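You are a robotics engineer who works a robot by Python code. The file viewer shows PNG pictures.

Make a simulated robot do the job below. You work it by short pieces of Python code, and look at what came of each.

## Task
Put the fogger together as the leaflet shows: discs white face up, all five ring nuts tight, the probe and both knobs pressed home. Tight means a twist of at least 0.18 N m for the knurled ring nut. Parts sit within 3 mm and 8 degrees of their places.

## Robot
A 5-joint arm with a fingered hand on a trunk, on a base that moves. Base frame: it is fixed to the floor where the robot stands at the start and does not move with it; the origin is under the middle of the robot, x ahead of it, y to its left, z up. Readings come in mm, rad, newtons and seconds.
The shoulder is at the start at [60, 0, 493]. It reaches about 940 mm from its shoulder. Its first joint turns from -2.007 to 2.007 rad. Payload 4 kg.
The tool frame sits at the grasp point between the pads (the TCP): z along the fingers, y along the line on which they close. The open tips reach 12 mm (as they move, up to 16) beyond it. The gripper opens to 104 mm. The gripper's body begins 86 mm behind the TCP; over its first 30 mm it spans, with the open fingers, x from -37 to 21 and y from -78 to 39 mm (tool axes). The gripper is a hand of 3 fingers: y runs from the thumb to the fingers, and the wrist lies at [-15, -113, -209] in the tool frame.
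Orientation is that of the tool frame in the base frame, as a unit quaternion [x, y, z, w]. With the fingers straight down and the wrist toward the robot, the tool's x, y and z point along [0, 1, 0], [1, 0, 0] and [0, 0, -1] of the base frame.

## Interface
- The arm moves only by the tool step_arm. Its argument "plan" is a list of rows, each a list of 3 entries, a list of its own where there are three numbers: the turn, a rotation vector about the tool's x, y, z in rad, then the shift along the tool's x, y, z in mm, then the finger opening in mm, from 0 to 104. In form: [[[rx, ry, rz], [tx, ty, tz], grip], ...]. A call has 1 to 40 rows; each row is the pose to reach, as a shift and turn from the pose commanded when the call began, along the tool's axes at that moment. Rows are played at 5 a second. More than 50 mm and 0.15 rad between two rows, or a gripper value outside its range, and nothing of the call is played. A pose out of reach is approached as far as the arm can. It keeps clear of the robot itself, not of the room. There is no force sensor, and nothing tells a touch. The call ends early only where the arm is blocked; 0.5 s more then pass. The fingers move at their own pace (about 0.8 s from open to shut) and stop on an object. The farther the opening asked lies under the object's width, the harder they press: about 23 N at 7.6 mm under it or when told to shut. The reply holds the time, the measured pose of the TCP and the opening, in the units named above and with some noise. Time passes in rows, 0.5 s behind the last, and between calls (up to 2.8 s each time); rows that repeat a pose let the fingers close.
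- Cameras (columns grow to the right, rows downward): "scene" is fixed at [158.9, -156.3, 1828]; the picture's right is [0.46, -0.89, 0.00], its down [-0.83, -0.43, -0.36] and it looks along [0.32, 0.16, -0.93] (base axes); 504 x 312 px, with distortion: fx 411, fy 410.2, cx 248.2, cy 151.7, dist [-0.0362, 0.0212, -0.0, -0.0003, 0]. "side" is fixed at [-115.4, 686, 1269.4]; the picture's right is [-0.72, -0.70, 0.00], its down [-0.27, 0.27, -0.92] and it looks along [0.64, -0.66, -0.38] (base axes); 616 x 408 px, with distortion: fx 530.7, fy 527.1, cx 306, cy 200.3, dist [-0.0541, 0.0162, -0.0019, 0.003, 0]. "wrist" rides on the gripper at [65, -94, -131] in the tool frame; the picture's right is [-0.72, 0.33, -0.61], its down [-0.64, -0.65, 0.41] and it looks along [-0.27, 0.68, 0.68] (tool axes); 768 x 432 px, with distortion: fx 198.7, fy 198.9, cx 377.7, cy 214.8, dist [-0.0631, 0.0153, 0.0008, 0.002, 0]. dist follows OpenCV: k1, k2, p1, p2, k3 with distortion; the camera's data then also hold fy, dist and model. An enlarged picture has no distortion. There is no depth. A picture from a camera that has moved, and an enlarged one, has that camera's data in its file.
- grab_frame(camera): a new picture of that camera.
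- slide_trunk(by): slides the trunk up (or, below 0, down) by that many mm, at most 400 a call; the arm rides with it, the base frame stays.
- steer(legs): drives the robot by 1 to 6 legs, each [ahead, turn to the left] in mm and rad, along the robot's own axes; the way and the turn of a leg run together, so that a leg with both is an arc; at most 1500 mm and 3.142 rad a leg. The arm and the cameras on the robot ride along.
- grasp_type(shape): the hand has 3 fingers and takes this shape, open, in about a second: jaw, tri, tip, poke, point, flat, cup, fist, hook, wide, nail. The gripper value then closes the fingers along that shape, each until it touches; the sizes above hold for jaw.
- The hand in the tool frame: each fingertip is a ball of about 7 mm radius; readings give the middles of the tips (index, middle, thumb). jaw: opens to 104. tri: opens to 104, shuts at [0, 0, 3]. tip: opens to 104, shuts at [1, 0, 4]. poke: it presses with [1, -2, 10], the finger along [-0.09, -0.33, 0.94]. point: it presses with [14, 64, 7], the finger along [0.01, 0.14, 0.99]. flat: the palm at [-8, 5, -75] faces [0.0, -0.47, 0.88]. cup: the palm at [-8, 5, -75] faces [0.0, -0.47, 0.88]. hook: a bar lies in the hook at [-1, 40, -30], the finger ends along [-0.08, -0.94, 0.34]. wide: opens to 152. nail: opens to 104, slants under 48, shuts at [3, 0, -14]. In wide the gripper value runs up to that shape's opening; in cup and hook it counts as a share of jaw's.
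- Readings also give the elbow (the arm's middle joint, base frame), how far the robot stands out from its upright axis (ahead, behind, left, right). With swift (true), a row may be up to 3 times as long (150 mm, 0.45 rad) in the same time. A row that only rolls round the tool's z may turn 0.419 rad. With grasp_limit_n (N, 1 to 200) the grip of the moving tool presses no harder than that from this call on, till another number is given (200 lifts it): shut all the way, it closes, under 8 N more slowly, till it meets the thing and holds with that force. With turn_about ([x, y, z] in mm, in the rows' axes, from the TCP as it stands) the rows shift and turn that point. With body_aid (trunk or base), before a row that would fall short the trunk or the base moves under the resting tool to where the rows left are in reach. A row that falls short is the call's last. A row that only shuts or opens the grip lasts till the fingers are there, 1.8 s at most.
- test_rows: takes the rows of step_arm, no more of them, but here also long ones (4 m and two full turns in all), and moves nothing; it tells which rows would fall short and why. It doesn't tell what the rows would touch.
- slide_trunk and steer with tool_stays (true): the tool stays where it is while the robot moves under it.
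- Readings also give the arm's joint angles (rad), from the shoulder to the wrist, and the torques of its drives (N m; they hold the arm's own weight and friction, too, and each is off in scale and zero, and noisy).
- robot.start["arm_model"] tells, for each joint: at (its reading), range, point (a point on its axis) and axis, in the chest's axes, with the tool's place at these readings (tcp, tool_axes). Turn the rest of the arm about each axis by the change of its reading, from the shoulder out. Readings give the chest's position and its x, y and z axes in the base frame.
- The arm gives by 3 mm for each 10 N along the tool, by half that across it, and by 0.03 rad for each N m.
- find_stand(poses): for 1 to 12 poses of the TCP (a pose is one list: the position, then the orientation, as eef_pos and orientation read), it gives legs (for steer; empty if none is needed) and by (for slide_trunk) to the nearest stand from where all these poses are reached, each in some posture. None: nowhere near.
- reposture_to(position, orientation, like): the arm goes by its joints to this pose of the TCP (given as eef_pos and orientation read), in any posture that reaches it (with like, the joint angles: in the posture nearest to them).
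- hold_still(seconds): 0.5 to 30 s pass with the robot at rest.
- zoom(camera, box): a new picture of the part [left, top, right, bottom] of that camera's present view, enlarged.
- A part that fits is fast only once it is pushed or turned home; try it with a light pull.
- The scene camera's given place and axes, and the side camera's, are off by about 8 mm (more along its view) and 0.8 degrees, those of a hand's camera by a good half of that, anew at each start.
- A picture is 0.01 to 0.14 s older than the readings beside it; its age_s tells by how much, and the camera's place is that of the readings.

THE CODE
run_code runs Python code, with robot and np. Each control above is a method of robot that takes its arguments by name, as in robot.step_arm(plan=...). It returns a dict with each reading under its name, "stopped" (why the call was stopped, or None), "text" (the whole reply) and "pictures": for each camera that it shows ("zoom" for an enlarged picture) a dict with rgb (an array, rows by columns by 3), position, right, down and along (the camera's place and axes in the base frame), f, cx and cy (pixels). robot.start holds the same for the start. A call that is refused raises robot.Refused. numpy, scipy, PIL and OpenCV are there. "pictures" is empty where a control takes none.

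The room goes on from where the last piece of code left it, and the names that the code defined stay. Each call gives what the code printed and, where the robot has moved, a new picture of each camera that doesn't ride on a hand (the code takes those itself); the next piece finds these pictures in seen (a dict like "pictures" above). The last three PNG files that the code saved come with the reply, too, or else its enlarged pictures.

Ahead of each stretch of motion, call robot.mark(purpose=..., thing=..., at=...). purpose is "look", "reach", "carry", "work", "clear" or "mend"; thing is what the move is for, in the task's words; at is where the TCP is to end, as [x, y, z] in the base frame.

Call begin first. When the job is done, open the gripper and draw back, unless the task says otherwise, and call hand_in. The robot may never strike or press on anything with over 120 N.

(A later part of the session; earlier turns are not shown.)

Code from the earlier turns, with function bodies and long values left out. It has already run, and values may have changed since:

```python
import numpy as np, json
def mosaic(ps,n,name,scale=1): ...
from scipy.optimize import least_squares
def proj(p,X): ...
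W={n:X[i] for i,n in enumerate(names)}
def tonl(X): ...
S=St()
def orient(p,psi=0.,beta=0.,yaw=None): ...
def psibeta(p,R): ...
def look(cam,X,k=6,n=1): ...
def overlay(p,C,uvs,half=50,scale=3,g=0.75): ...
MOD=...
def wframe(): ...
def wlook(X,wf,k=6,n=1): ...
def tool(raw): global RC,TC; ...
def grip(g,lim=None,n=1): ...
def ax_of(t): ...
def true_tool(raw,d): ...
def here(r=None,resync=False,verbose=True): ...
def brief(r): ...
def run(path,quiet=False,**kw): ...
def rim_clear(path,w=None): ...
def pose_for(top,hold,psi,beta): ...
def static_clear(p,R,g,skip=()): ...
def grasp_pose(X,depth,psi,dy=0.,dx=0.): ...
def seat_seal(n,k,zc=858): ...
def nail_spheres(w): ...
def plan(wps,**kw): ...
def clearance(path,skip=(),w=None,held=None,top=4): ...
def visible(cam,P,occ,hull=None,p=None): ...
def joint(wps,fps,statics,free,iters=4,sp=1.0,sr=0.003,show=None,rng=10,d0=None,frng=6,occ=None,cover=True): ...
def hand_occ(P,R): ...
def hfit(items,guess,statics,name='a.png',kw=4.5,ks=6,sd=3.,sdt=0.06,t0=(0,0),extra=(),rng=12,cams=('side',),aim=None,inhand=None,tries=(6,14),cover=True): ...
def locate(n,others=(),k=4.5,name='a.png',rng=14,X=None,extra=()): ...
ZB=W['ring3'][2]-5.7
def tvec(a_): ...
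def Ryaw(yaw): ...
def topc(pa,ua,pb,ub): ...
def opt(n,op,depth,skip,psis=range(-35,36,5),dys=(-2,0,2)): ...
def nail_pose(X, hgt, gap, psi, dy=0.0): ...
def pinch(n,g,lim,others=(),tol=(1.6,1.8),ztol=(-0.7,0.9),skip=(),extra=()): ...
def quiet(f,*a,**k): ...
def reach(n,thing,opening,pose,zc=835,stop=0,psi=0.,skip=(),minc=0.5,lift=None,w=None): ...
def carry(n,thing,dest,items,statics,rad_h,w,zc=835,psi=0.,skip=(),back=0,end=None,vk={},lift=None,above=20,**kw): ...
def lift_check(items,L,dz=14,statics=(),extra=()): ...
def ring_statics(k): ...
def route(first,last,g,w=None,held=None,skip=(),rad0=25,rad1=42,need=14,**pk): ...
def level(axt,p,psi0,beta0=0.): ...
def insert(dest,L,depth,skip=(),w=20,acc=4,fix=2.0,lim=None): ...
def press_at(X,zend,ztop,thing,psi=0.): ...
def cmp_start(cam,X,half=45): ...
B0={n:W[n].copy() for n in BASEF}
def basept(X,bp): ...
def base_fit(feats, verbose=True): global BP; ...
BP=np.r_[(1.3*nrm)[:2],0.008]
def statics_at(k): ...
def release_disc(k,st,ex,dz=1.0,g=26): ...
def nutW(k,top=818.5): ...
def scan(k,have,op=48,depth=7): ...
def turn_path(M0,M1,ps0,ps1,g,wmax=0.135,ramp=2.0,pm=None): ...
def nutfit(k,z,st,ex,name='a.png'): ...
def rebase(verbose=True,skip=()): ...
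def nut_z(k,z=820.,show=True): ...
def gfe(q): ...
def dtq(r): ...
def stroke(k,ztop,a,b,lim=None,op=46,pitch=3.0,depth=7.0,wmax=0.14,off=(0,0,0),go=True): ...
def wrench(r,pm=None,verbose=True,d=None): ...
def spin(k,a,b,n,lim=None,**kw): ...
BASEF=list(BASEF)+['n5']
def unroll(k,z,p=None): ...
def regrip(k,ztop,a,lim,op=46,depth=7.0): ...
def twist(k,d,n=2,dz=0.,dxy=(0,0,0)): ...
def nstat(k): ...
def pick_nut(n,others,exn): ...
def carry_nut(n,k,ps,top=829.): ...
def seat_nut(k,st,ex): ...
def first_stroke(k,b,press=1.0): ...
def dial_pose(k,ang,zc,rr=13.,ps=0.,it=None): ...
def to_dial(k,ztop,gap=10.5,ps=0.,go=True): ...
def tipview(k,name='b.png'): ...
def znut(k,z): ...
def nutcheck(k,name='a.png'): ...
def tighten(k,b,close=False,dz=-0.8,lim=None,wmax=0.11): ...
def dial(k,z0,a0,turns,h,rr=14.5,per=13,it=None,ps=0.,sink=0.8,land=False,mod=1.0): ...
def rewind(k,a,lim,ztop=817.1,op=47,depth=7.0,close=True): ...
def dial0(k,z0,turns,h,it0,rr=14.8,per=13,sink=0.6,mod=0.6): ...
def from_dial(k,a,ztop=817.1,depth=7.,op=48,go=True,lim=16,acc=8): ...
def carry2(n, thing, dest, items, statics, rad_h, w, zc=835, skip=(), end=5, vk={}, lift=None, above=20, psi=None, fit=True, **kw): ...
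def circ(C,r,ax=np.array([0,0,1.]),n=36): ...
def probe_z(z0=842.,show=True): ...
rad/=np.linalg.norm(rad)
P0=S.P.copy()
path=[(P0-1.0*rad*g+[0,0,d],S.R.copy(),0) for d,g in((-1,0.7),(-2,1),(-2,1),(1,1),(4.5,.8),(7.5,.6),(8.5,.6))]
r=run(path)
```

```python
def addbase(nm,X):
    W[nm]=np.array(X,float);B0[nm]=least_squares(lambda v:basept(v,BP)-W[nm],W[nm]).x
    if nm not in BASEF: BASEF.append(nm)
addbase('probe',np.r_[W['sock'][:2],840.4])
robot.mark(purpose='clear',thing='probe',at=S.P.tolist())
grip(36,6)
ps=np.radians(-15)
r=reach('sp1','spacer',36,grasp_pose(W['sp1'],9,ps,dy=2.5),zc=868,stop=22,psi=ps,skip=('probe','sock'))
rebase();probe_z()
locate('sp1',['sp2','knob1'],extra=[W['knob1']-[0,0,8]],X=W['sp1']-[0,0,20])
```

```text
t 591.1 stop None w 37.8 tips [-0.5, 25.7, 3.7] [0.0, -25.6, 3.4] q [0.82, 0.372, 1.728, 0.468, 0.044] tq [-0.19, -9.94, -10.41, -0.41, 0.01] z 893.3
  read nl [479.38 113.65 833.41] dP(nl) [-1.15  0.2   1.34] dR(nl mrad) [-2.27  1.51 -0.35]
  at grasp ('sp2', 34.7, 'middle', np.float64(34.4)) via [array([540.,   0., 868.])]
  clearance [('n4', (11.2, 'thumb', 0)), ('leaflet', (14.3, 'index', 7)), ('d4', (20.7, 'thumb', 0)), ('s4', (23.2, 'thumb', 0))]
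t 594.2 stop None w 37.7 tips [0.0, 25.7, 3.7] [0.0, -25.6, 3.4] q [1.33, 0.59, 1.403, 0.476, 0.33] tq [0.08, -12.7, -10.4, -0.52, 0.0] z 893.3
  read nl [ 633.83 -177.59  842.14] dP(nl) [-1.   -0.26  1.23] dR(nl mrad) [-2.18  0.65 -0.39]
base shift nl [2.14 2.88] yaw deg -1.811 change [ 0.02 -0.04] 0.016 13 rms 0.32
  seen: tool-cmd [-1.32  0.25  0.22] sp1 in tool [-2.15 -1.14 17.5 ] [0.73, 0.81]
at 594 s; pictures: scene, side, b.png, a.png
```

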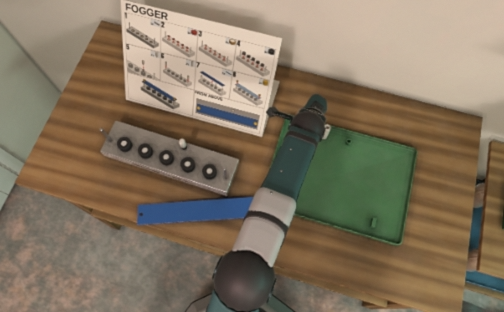

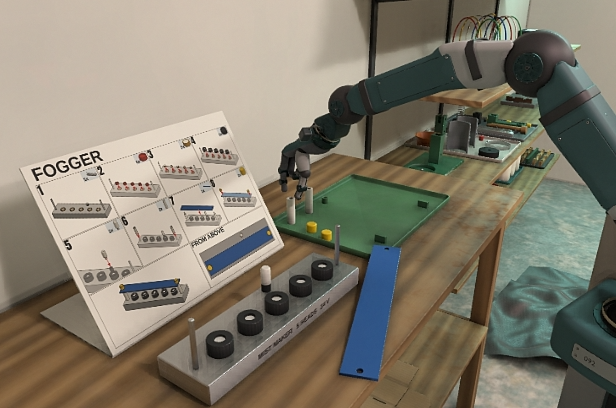

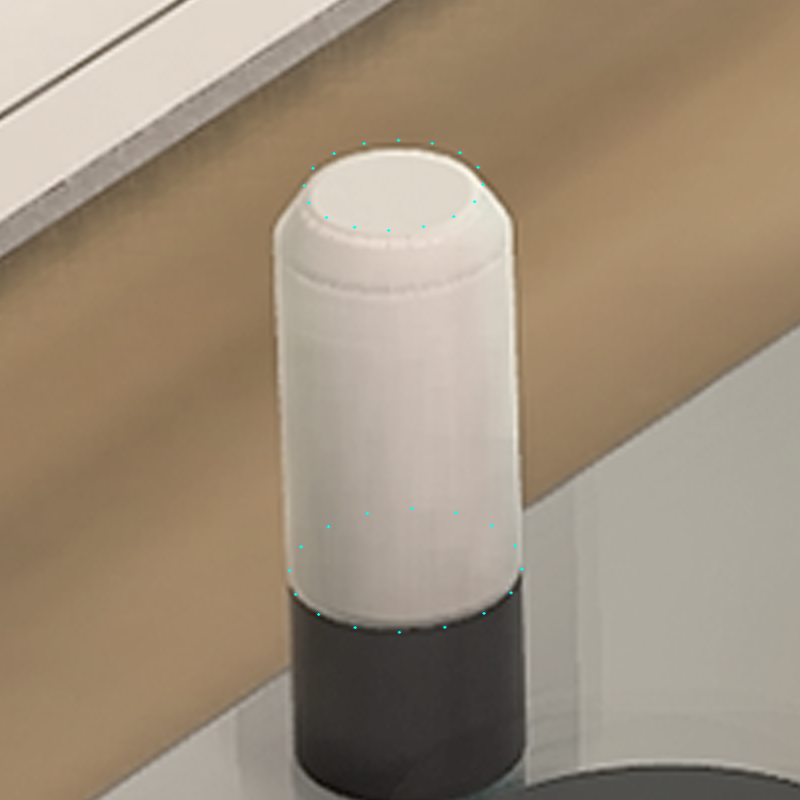

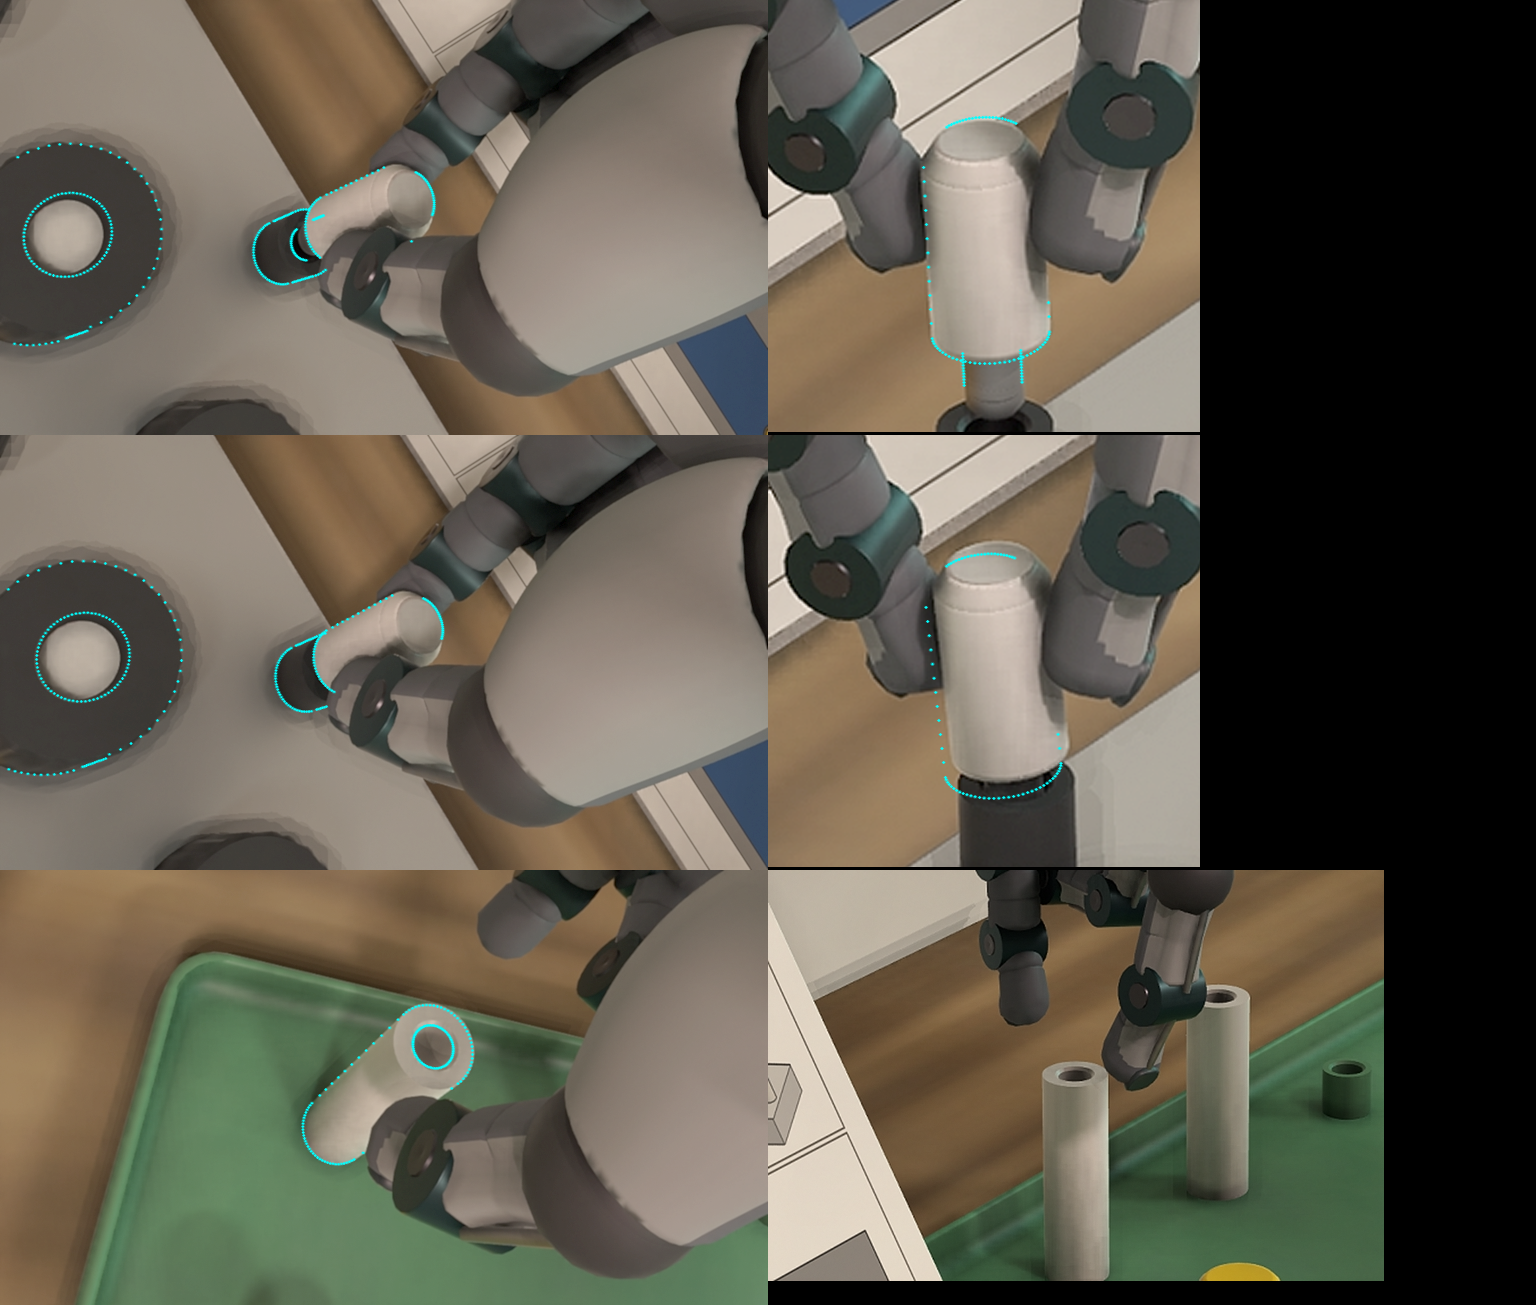

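```python
r=pinch('sp1',0,7,['knob1'],extra=[W['knob1']-[0,0,8]],tol=(1.0,1.5))
C,ax=hfit(MOD['sp'],W['sp1'],[(MOD['knob'],W['knob1'])],sd=2,extra=[W['knob1']-[0,0,8]],kw=4,cams=('side','scene'),aim=W['sp1']-[0,0,22])
```

```text
seen: tool-cmd [-1.32  0.2   0.14] sp1 in tool [-2.08 -1.16 17.43] [0.71, 0.81]
  clearance [('sp2', (34.7, 'middle', 3)), ('knob1', (34.8, 'thumb', 3)), ('knob2', (73.9, 'thumb', 3)), ('leaflet', (77.7, 'thumb', 3))]
t 595.3 stop None w 37.7 tips [0.0, 25.7, 3.7] [0.0, -25.6, 3.4] q [1.332, 0.618, 1.422, 0.429, 0.328] tq [-0.53, -12.47, -10.5, -0.55, 0.05] z 893.3
  read nl [ 635.62 -177.51  818.66] dP(nl) [ 0.78 -0.18 -0.25] dR(nl mrad) [-2.47 -0.87  0.88]
  seen: tool-cmd [ 0.42 -0.34 -0.07] sp1 in tool [ 2.3  -3.01 -4.35] [0.72, 0.78]
t 597.0 stop None w 15.1 tips [1.4, 11.1, 4.1] [0.5, -16.1, 1.9] q [1.332, 0.618, 1.422, 0.429, 0.328] tq [-0.19, -12.71, -10.67, -0.51, 0.02] z 893.3
  read nl [ 635.56 -177.5   818.71] dP(nl) [ 0.31  0.17 -0.14] dR(nl mrad) [-2.46 -0.86  0.88]
  part nl [ 631.99 -174.19  825.09] tilt [-0.7   0.83] in tool [ 3.01 -4.1  -6.3 ] tool-cmd [-0.01  0.45 -0.51] {(0, 1): 0.74, (1, 0): 0.89, (2, 1): 0.76, (3, 1): 0.11}
at 597 s; pictures: scene, side, a.png
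```

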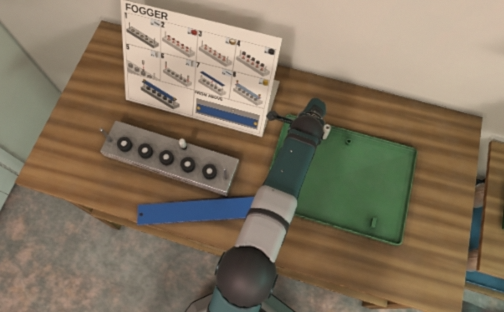

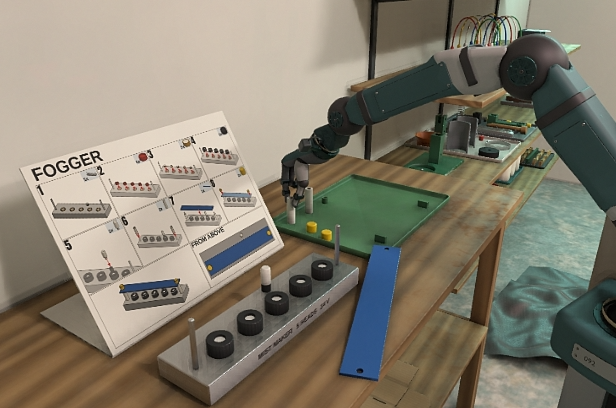

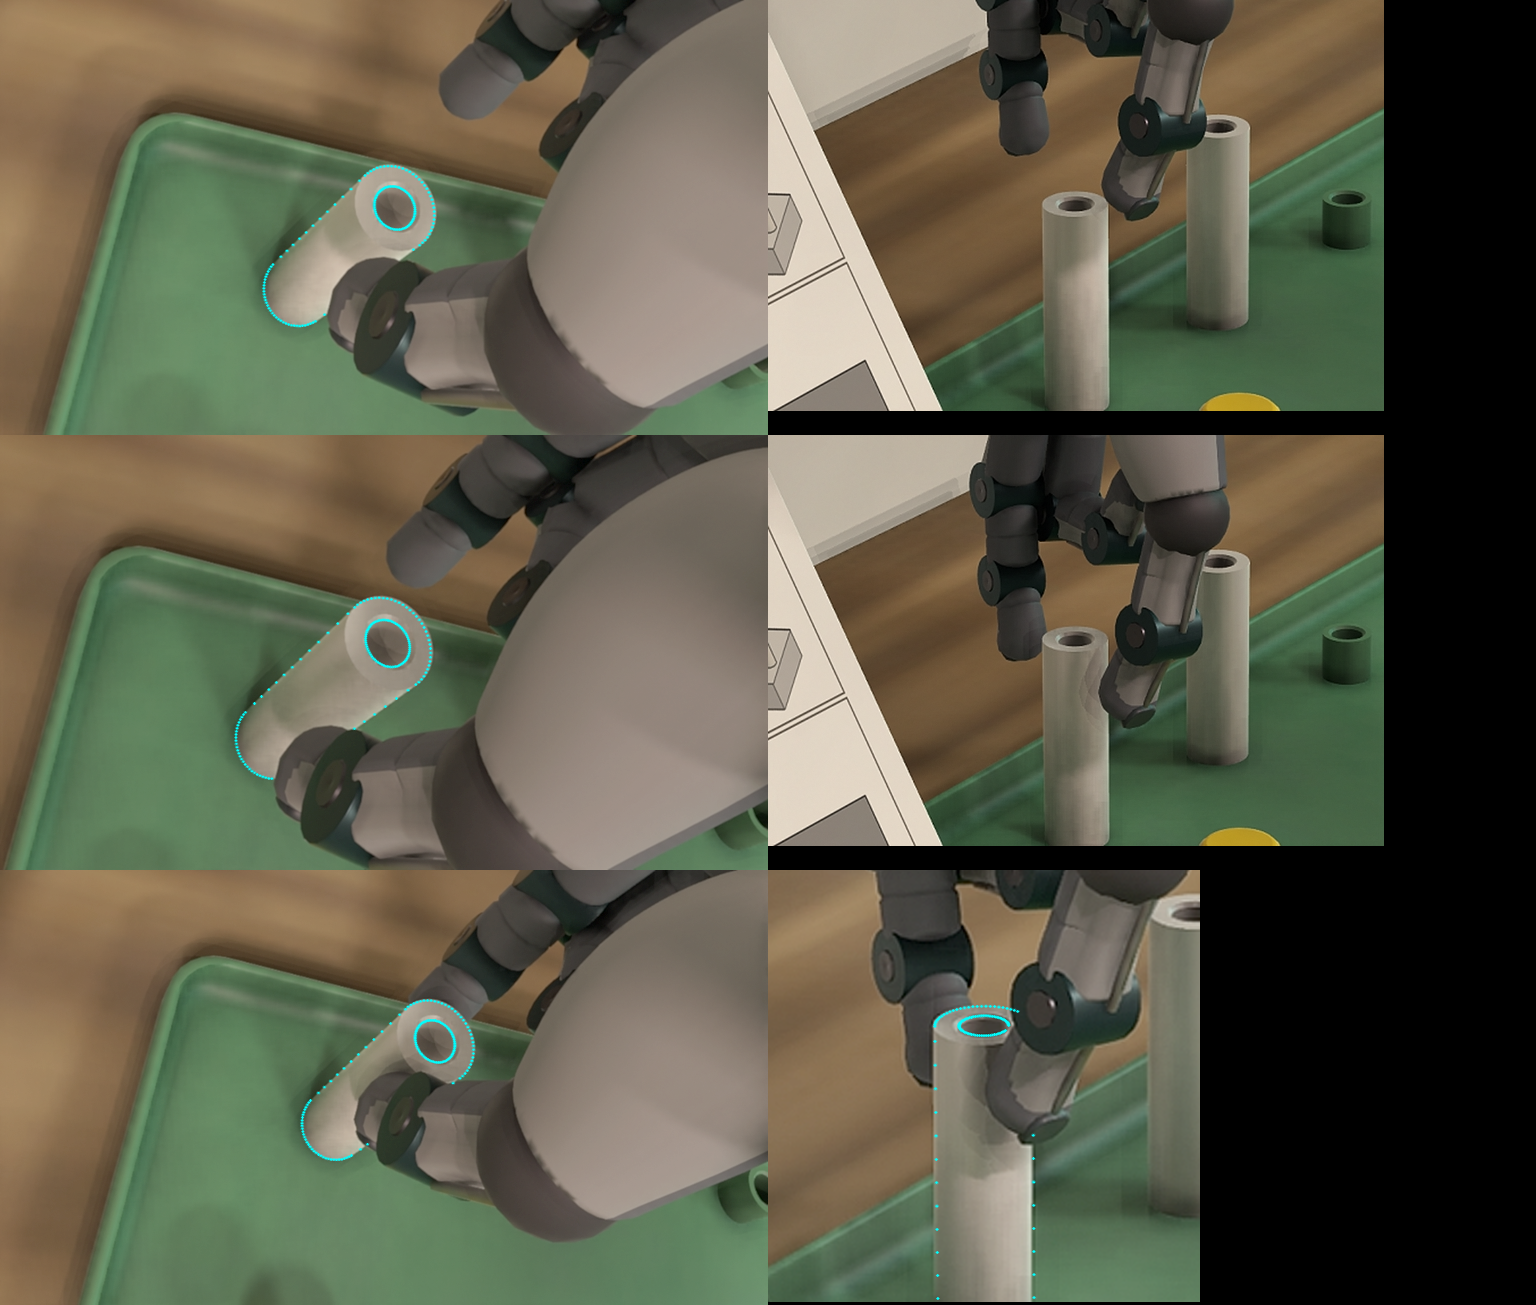

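```python
S.C=S.Pv+S.Rv@np.array([2.5,-3.2,-4.8]);S.ax=0.5*(S.ax+np.array([0,0,1.]));S.ax/=np.linalg.norm(S.ax)
HS=59.6
def poststat(nm):
    k=1 if nm=='postL' else 5
    return [(MOD['post'],W[nm]),(MOD['nut'],W['n%d'%k])],[W['n%d'%k]-[0,0,8]]
st,ex=poststat('postL')
dest=np.r_[W['postL'][:2],874.6+7+HS]
C,ax=carry2('sp1','spacer',dest,MOD['sp'],st,(9,HS),15,zc=945,lift=905,above=14,end=84,extra=ex,cams=('side','scene'),kw=4,ks=5,aim=dest-[0,0,40],vk=dict(acc=8))
print('bottom off',tonl(C-HS*ax-W['postL']))
```

```text
psi,beta [-15.22   0.38]
  clearance [('postL', (8.1, 'held', 19)), ('leaflet', (22.6, 'held', 6)), ('sp2', (35.0, 'middle', 0)), ('knob1', (39.9, 'held', 0))]
t 601.5 stop None w 13.3 tips [1.4, 11.1, 4.1] [0.5, -16.1, 1.9] q [0.525, 0.471, 1.312, 0.691, 0.332] tq [-0.65, -11.94, -11.26, -0.5, 0.0] z 893.3
  read nl [443.21 317.49 936.48] dP(nl) [ 1.46 -0.41  0.51] dR(nl mrad) [-2.14 -0.68 -1.27]
  part nl [438.98 317.56 941.64] tilt [1.42 1.35] in tool [ 2.92 -3.42 -5.67] tool-cmd [ 1.   -0.48 -0.51] {(0, 0): 0.9, (0, 1): 0.69, (0, 2): 0.87, (1, 1): 0.73, (2, 2): 0.72, (3, 2): 0.24}
bottom off [-0.75 -1.73  7.46]
at 601 s; pictures: scene, side, a.png
```

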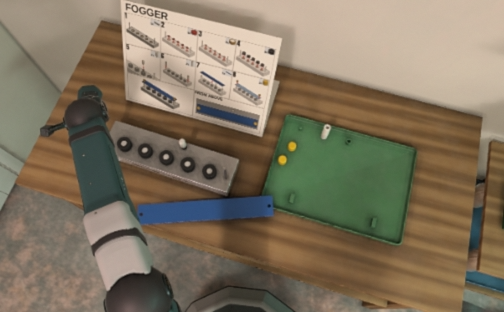

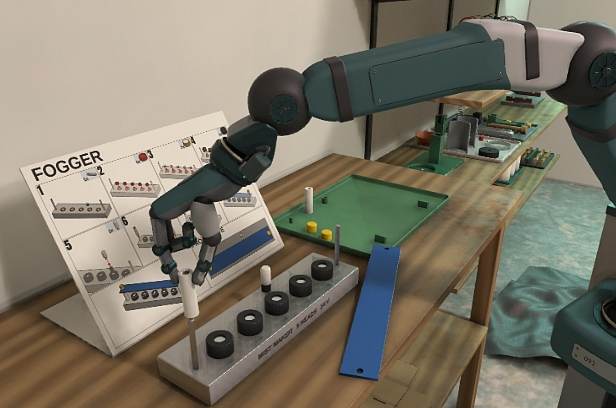

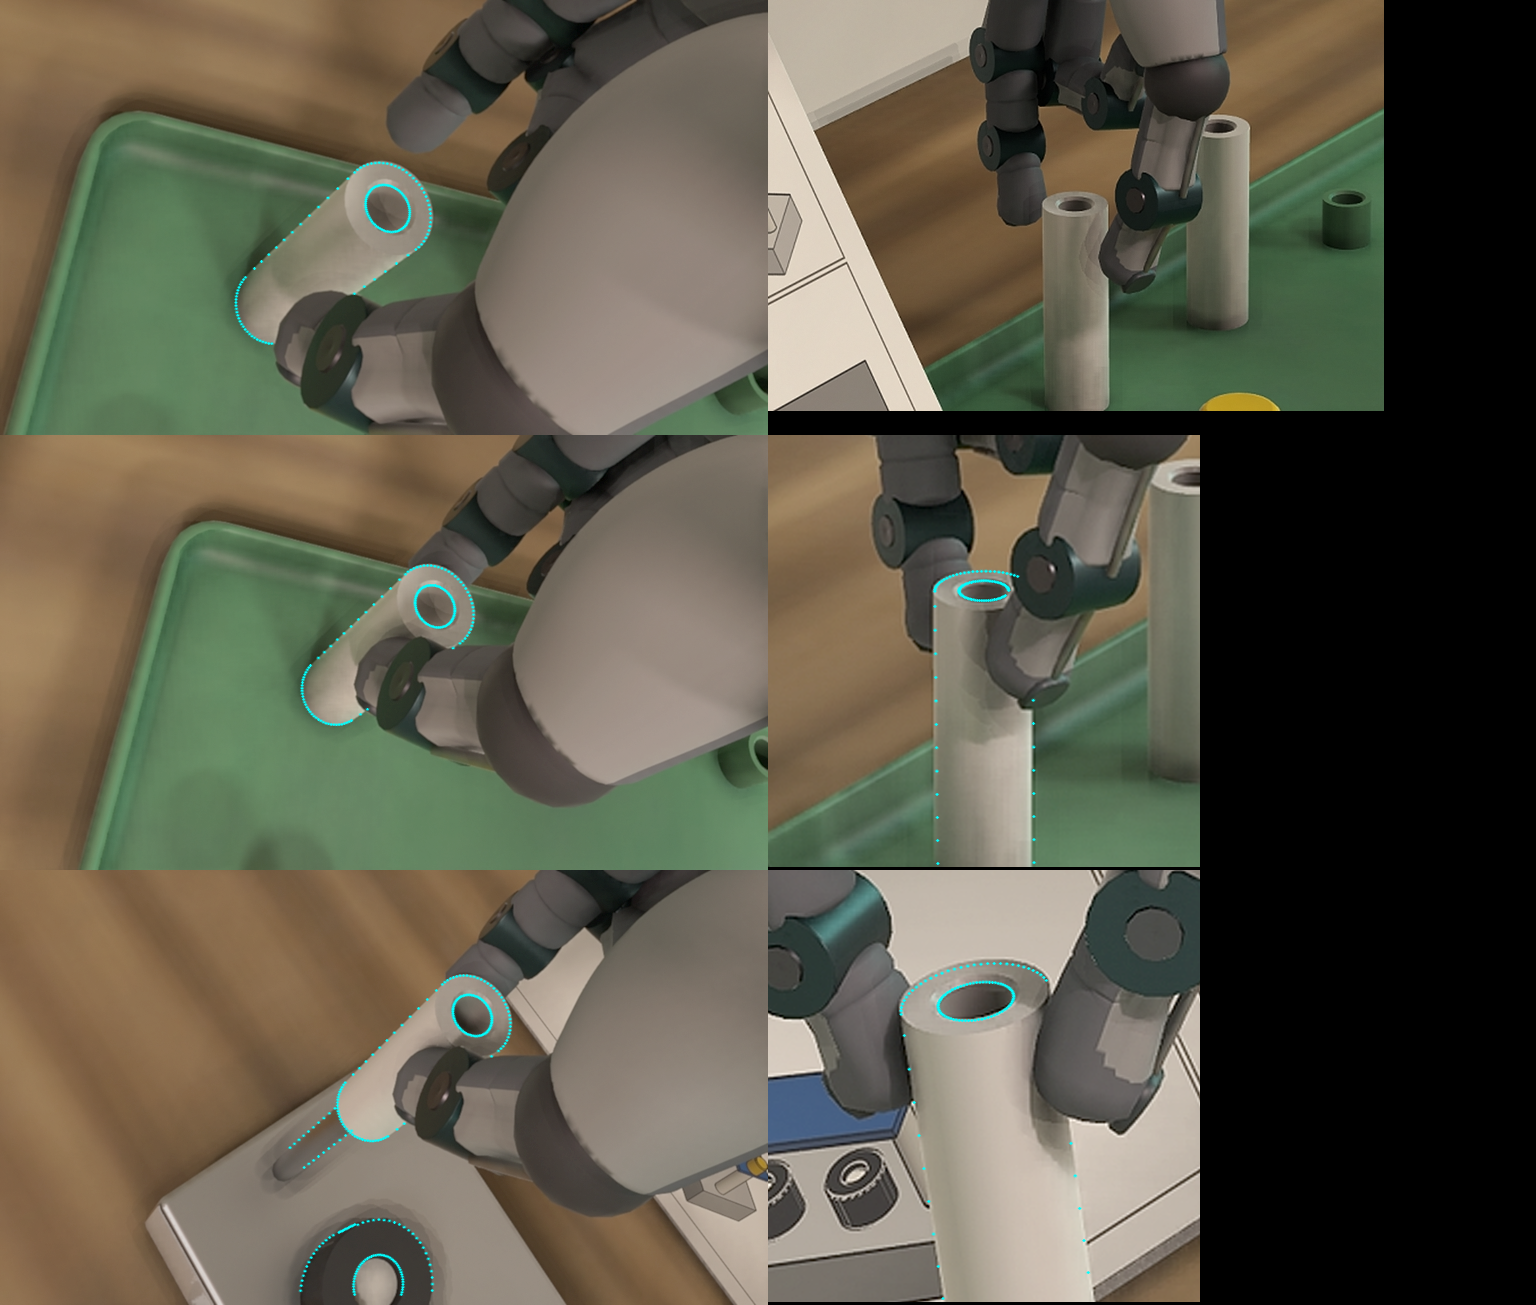

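```python
def hfit2(items,guess,statics,wv,fv,name='a.png',sd=2.,sdt=0.05,t0=(0,0),rng=12,tries=(5,9),cover=True,show=None):
    wf=wframe();Pr,Rr=tool(wf['raw']);d0=np.r_[0,0,0,0.75*(S.P-Pr)]
    if guess is None: guess=Pr+d0[3:]+Rr@S.hold
    wps=[wlook(X,wf,k,3) for X,k in wv];fps=[look(c,X,k,3) for c,X,k in fv];res=[]
    for hr in tries:
        sh=[];d,fr,Q=joint(wps,fps,statics,[dict(items=items,C=guess,sd=sd,sdt=sdt,t0=t0,rng=hr)],show=sh,rng=rng,d0=d0,frng=max(5,hr*0.9),occ=hand_occ(Pr+d0[3:],Rr),cover=cover)
        res.append((sum(Q.values())-0.002*hr,d,fr,Q,sh))
    _,d,fr,Q,sh=max(res,key=lambda a:a[0])
    P,R=true_tool(wf['raw'],d);C,ax=fr[0];S.C,S.ax,S.Pv,S.Rv,S.Q=C,ax,P,R,Q
    print('  part nl',tonl(C),'tilt',np.degrees(tonl(ax)[:2]),'in tool',R.T@(C-P),'tool-cmd',tonl(P-S.P),Q)
    S.wps,S.fps,S.sh_=wps,fps,sh
    if name: mosaic([sh[i] for i in show] if show else sh,2,name)
    return C,ax
def sp_fit(nm,C0,ax0):
    st,ex=poststat(nm);T=W[nm]
    C,ax=hfit2(MOD['sp'],C0,st,[(C0-[0,0,45],5),(ex[0],5)],[('side',C0-HS*ax0,6),('side',C0-[0,0,15],6),('scene',C0-[0,0,50],6)],t0=tuple(ax0[:2]))
    print('bottom off',tonl(C-HS*ax-T));return C,ax
C,ax=sp_fit('postL',C,ax)
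p=look('side',W['postL'],6,4);mosaic([overlay(p,W['postL']+[0,0,4],proj(p,np.vstack([circ(W['postL']-[0,0,.7],3.9,n=16),circ(C-HS*ax,8.9,ax,24)])),80,5,0.8)],1,'b.png')
```

```text
  part nl [438.47 317.72 942.22] tilt [1.2 1.5] in tool [ 3.13 -3.75 -6.08] tool-cmd [ 0.84 -0.3  -0.37] {(0, 0): 0.89, (0, 2): 0.86, (1, 1): 0.7, (2, 2): 0.94, (3, 2): 0.55, (4, 2): 0.24}
bottom off [-1.05 -1.73  8.04]
at 601 s; pictures: a.png, b.png
```

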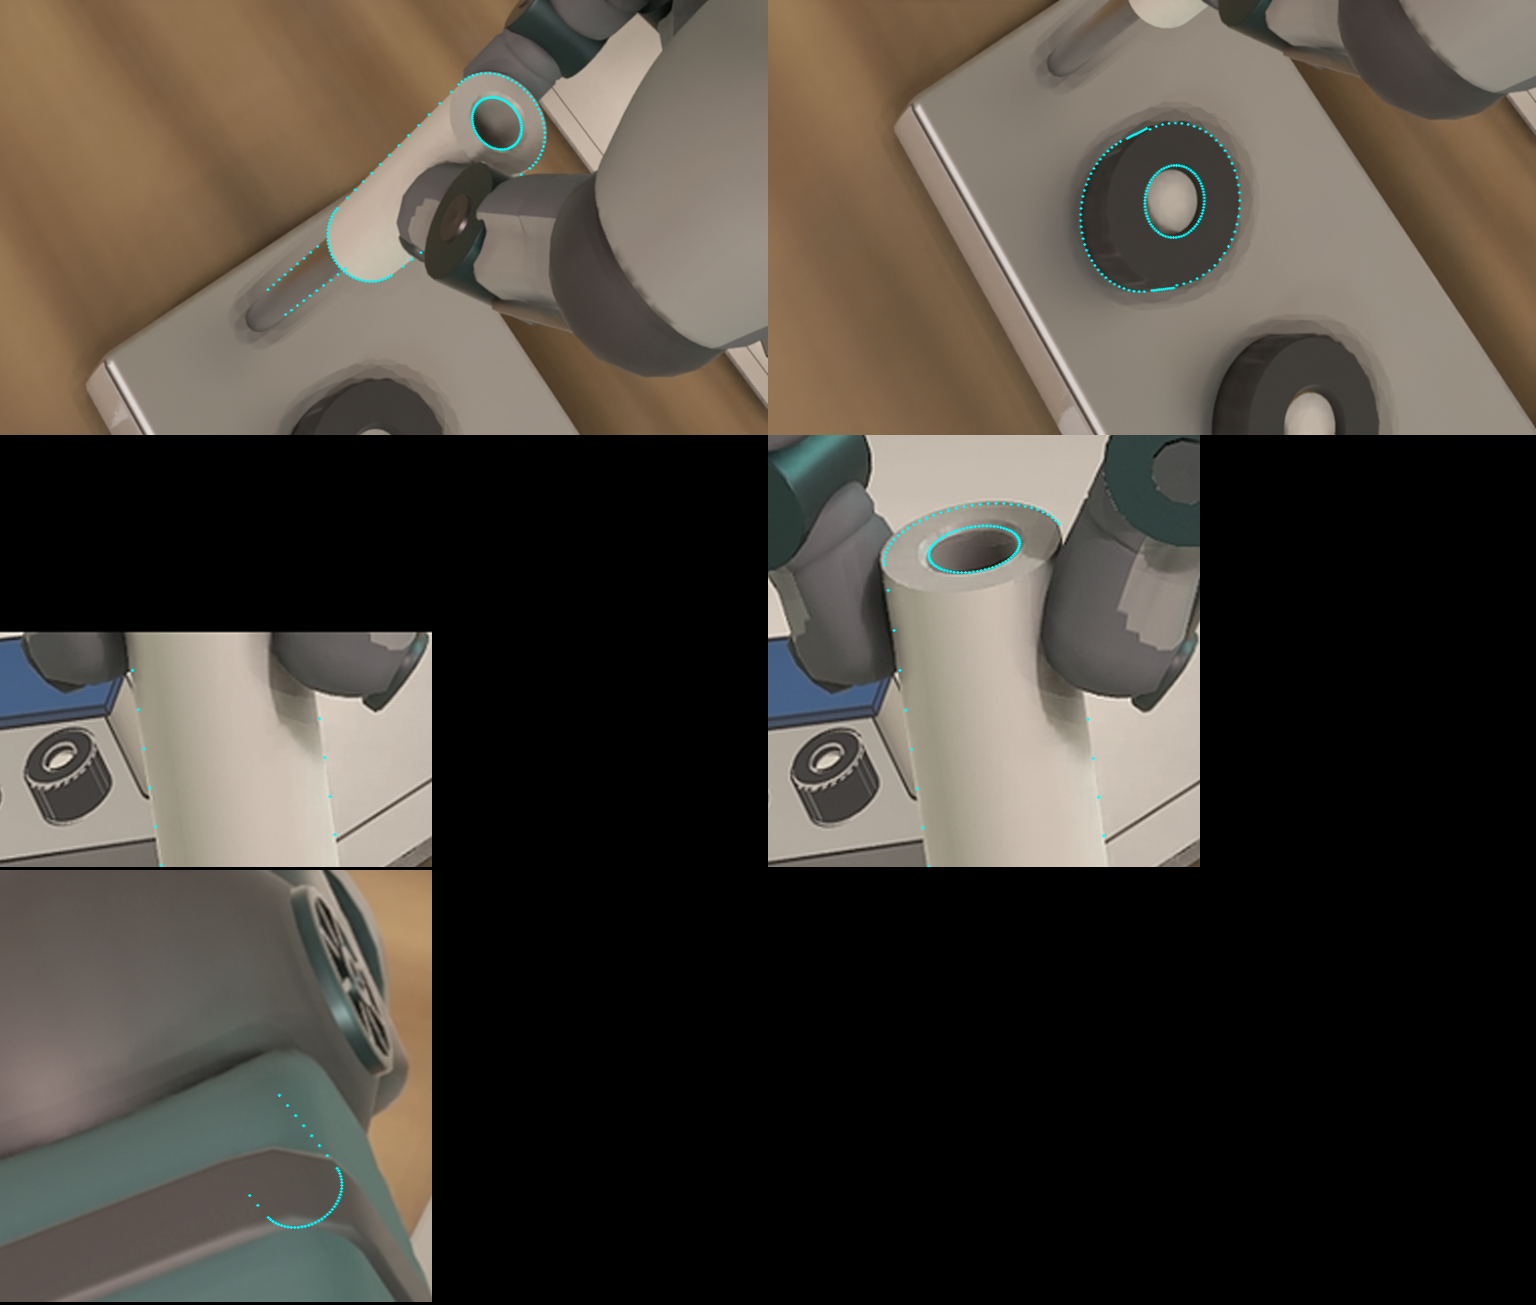

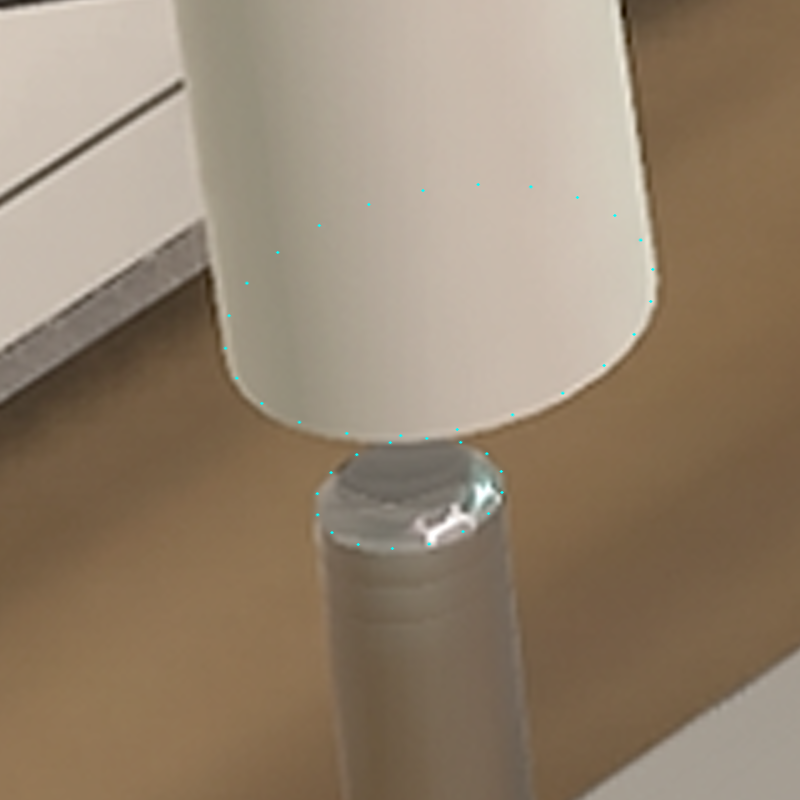

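```python
def thread_on(T,L,depth,wv=0.7,w=15,skip=(),fr=(0.1,0.24,0.42,0.62,0.82,1.0),gs=(0.6,0.95,1,1,1,1)):
    # lower end of the held part (length L) goes to T-depth, set upright on the way
    S.P=S.P+wv*(S.Pv-S.P);S.hold=S.Rv.T@(S.C-S.Pv);axt=S.Rv.T@S.ax;dR=S.R.T@S.Rv;botl=dR@(S.hold-L*axt);S.axt=axt;S.botl=botl
    ps0,be0=psibeta(S.P,S.R);ps,be=level(dR@axt,S.P,ps0,be0);print('  psi,beta',np.degrees([ps0,be0,ps,be]))
    b0=S.P+S.R@botl;b1=T-[0,0,depth];path=[]
    for f,g in zip(fr,gs):
        b=b0+(b1-b0)*[g,g,f];a_,b_=ps0+(ps-ps0)*g,be0+(be-be0)*g;p=pose_for(b,botl,a_,b_);path.append((p,orient(p,a_,b_),S.grip))
    clearance(path,('floor',)+tuple(skip),w=w,top=3)
    r=run(path);S.psi,S.beta=ps,be;here(r,False);wrench(r);return r
r=thread_on(W['postL'],HS,9)
C,ax=sp_fit('postL',np.r_[W['postL'][:2],874.6-9+HS],np.array([0,0,1.]))
p=look('side',W['postL'],6,4);mosaic([overlay(p,W['postL']-[0,0,6],[],80,4,0.8)],1,'b.png')
```

```text
psi,beta [-15.22   0.38 -15.66  -1.35]
  clearance [('postL', (31.9, 'thumb', 5)), ('n1', (91.3, 'thumb', 5)), ('d1', (97.1, 'thumb', 5))]
t 603.1 stop None w 13.3 tips [1.4, 11.1, 4.1] [0.5, -16.1, 1.9] q [0.524, 0.463, 1.384, 0.599, 0.347] tq [-0.1, -11.43, -10.92, -0.59, 0.01] z 893.3
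  read nl [442.17 317.79 920.85] dP(nl) [-0.35 -0.11  2.17] dR(nl mrad) [-3.16  5.22 -2.48]
  force on part nl [ 0.6  0.2 -0.2] twist cw -0.020 +- 0.043 tilt [-0. -0.]
  part nl [438.21 318.55 925.66] tilt [0.25 0.09] in tool [ 3.19 -3.84 -6.17] tool-cmd [0.01 0.66 0.32] {(0, 0): 0.86, (0, 2): 0.86, (1, 1): 0.7, (2, 2): 0.96, (3, 2): 0.57, (4, 2): 0.02}
bottom off [-0.31  0.57 -8.56]
at 603 s; pictures: scene, side, a.png, b.png
```

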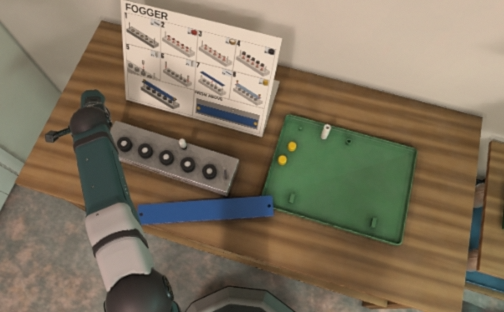

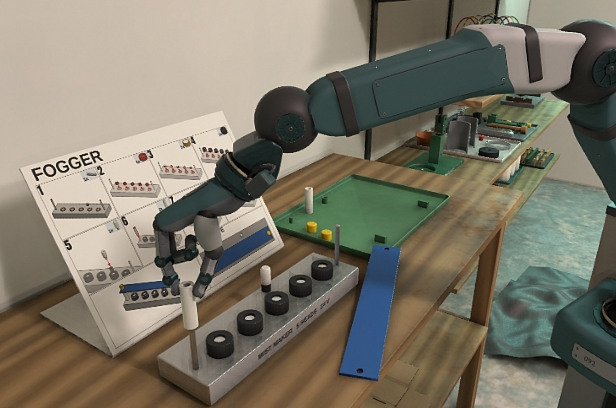

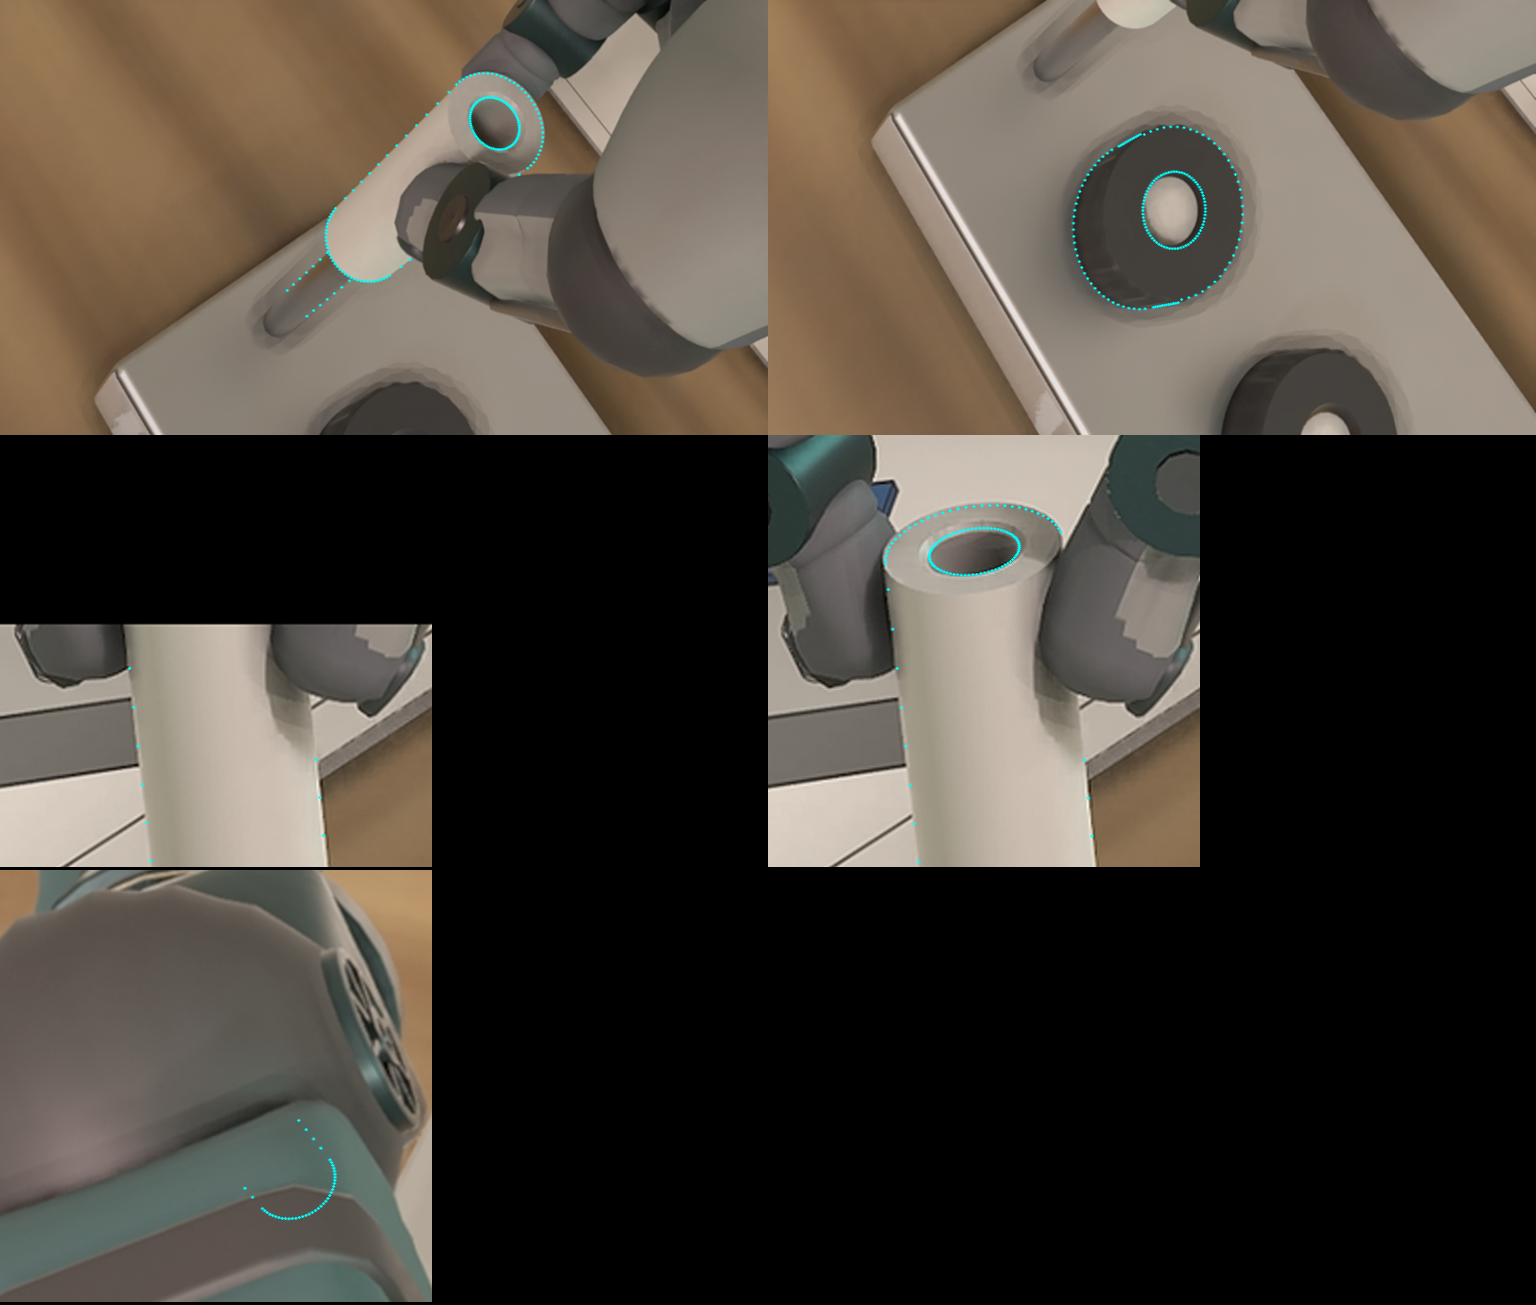

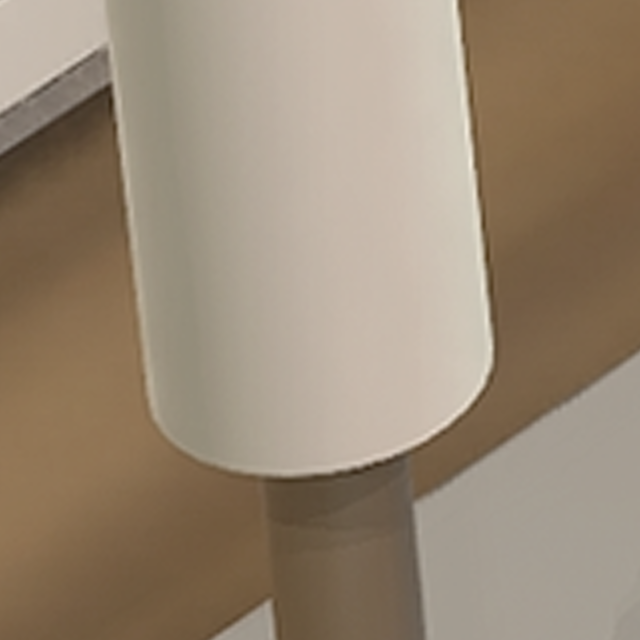

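```python
def slide_down(nm,C,ax,zend=797.5):
    b=C-HS*ax;e=0.7*(W[nm]-0.5*(b+C));e[2]=0;dz=b[2]-zend;P0=S.P.copy()
    fr=(0.04,0.13,0.27,0.44,0.61,0.76,0.88,0.96,1.0)
    path=[(P0+e*min(1,f*5)-[0,0,dz*f],S.R.copy(),S.grip) for f in fr]
    clearance(path,('floor',),w=15,top=3)
    r=run(path);here(r,False);wrench(r);return r
slide_down('postL',C,ax)
def sp_view(nm):
    X=np.r_[W[nm][:2],ZB];p=look('side',X+[0,0,35],5,3)
    pts=np.vstack([circ(X,8.9,n=20),circ(X+[0,0,60],8.9,n=20)])
    mosaic([overlay(p,X+[0,0,38],proj(p,pts),180,2.4,0.8)],1,'b.png')
sp_view('postL')
```

```text
clearance [('postL', (-1.3, 'thumb', 8)), ('n1', (27.8, 'thumb', 8)), ('d1', (36.9, 'thumb', 8))]
t 605.2 stop None w 13.2 tips [1.4, 11.1, 4.1] [0.5, -16.1, 1.9] q [0.524, 0.517, 1.499, 0.431, 0.347] tq [-0.1, -11.74, -10.51, -0.46, 0.03] z 893.3
  read nl [441.79 317.45 851.56] dP(nl) [-0.86 -0.02  1.44] dR(nl mrad) [-1.16  5.08 -2.22]
  force on part nl [ 0.1 -0.2 -0.1] twist cw 0.020 +- 0.042 tilt [-0. -0.]
at 605 s; pictures: scene, side, b.png
```

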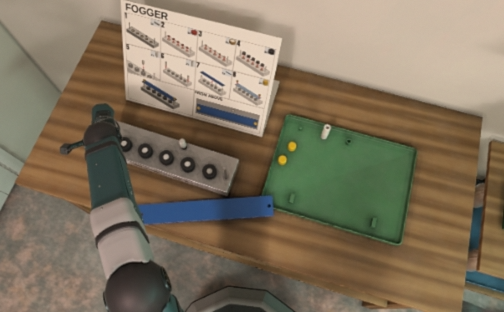

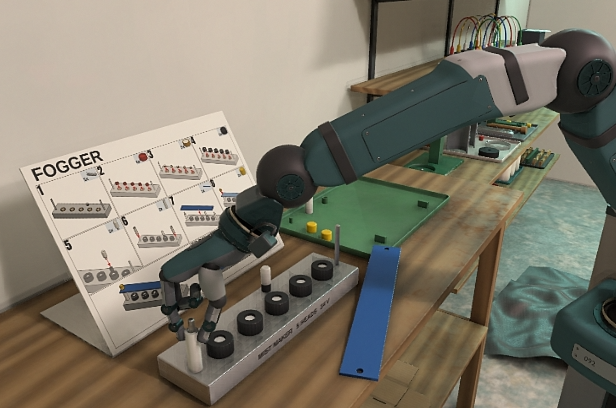

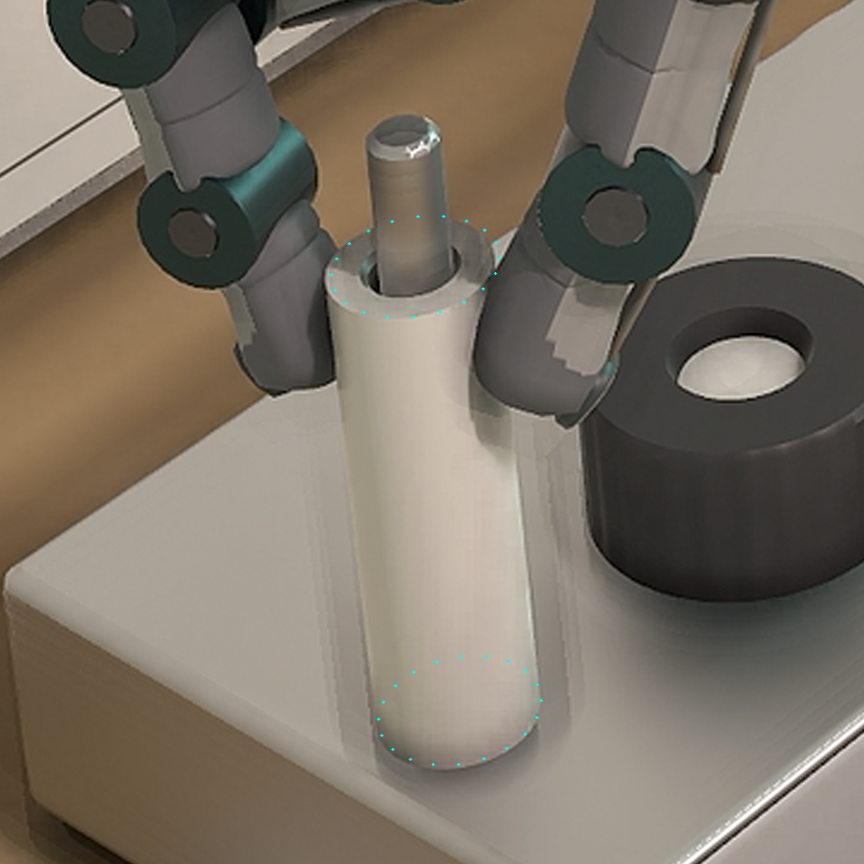

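```python
POSTS=[('c', 3.7, -0.5, 'back'), ('s', 3.9, -2, -13)]
def rebase(verbose=True,skip=()):
    f=[('postL',POSTS,0,('side','scene')),('postR',POSTS if 'sp4' in W else MOD['post'],0,('side','scene')),('probe',MOD['probe'],0,('side','scene'))]
    f+=[('n%d'%k,MOD['nut'],0,('side','scene')) for k in range(1,6)]
    base_fit([x for x in f if x[0] in W and x[0] not in skip],verbose)
addbase('sp3',np.r_[W['postL'][:2],857.2])
robot.mark(purpose='clear',thing='spacer',at=S.P.tolist())
grip(37,7)
ps=np.radians(-15)
r=reach('sp2','spacer',37,grasp_pose(W['sp2'],9,ps,dy=2.5),zc=868,lift=903,stop=22,psi=ps,skip=())
rebase();sp_view('postL')
locate('sp2',['knob1'],extra=[W['knob1']-[0,0,8]],X=W['sp2']-[0,0,20])
```

```text
t 606.6 stop None w 37.4 tips [-0.2, 25.4, 3.5] [-0.1, -27.4, 2.5] q [0.524, 0.517, 1.499, 0.431, 0.347] tq [-0.33, -11.89, -10.71, -0.5, 0.03] z 893.3
  read nl [441.82 317.42 851.5 ] dP(nl) [-0.83 -0.05  1.37] dR(nl mrad) [-1.42  5.32 -2.22]
  at grasp ('knob1', 67.4, 'thumb', np.float64(34.6)) via []
  clearance [('sp3', (4.6, 'thumb', 0)), ('postL', (8.7, 'middle', 0)), ('leaflet', (25.7, 'index', 12)), ('n1', (28.0, 'thumb', 0))]
t 610.7 stop None w 37.4 tips [-0.2, 25.4, 3.5] [-0.1, -27.4, 2.5] q [1.433, 0.616, 1.354, 0.503, 0.326] tq [0.12, -13.16, -10.55, -0.54, -0.01] z 893.3
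  read nl [ 634.66 -248.21  842.01] dP(nl) [ 0.68 -0.75  1.1 ] dR(nl mrad) [-0.86  3.41 -1.12]
base shift nl [2.19 2.85] yaw deg -1.808 change [ 0.04 -0.04] 0.004 15 rms 0.43
  seen: tool-cmd [-0.23 -0.81  1.25] sp2 in tool [-1.78 -2.59 18.63] [0.83, 0.74]
at 611 s; pictures: scene, side, b.png, a.png
```

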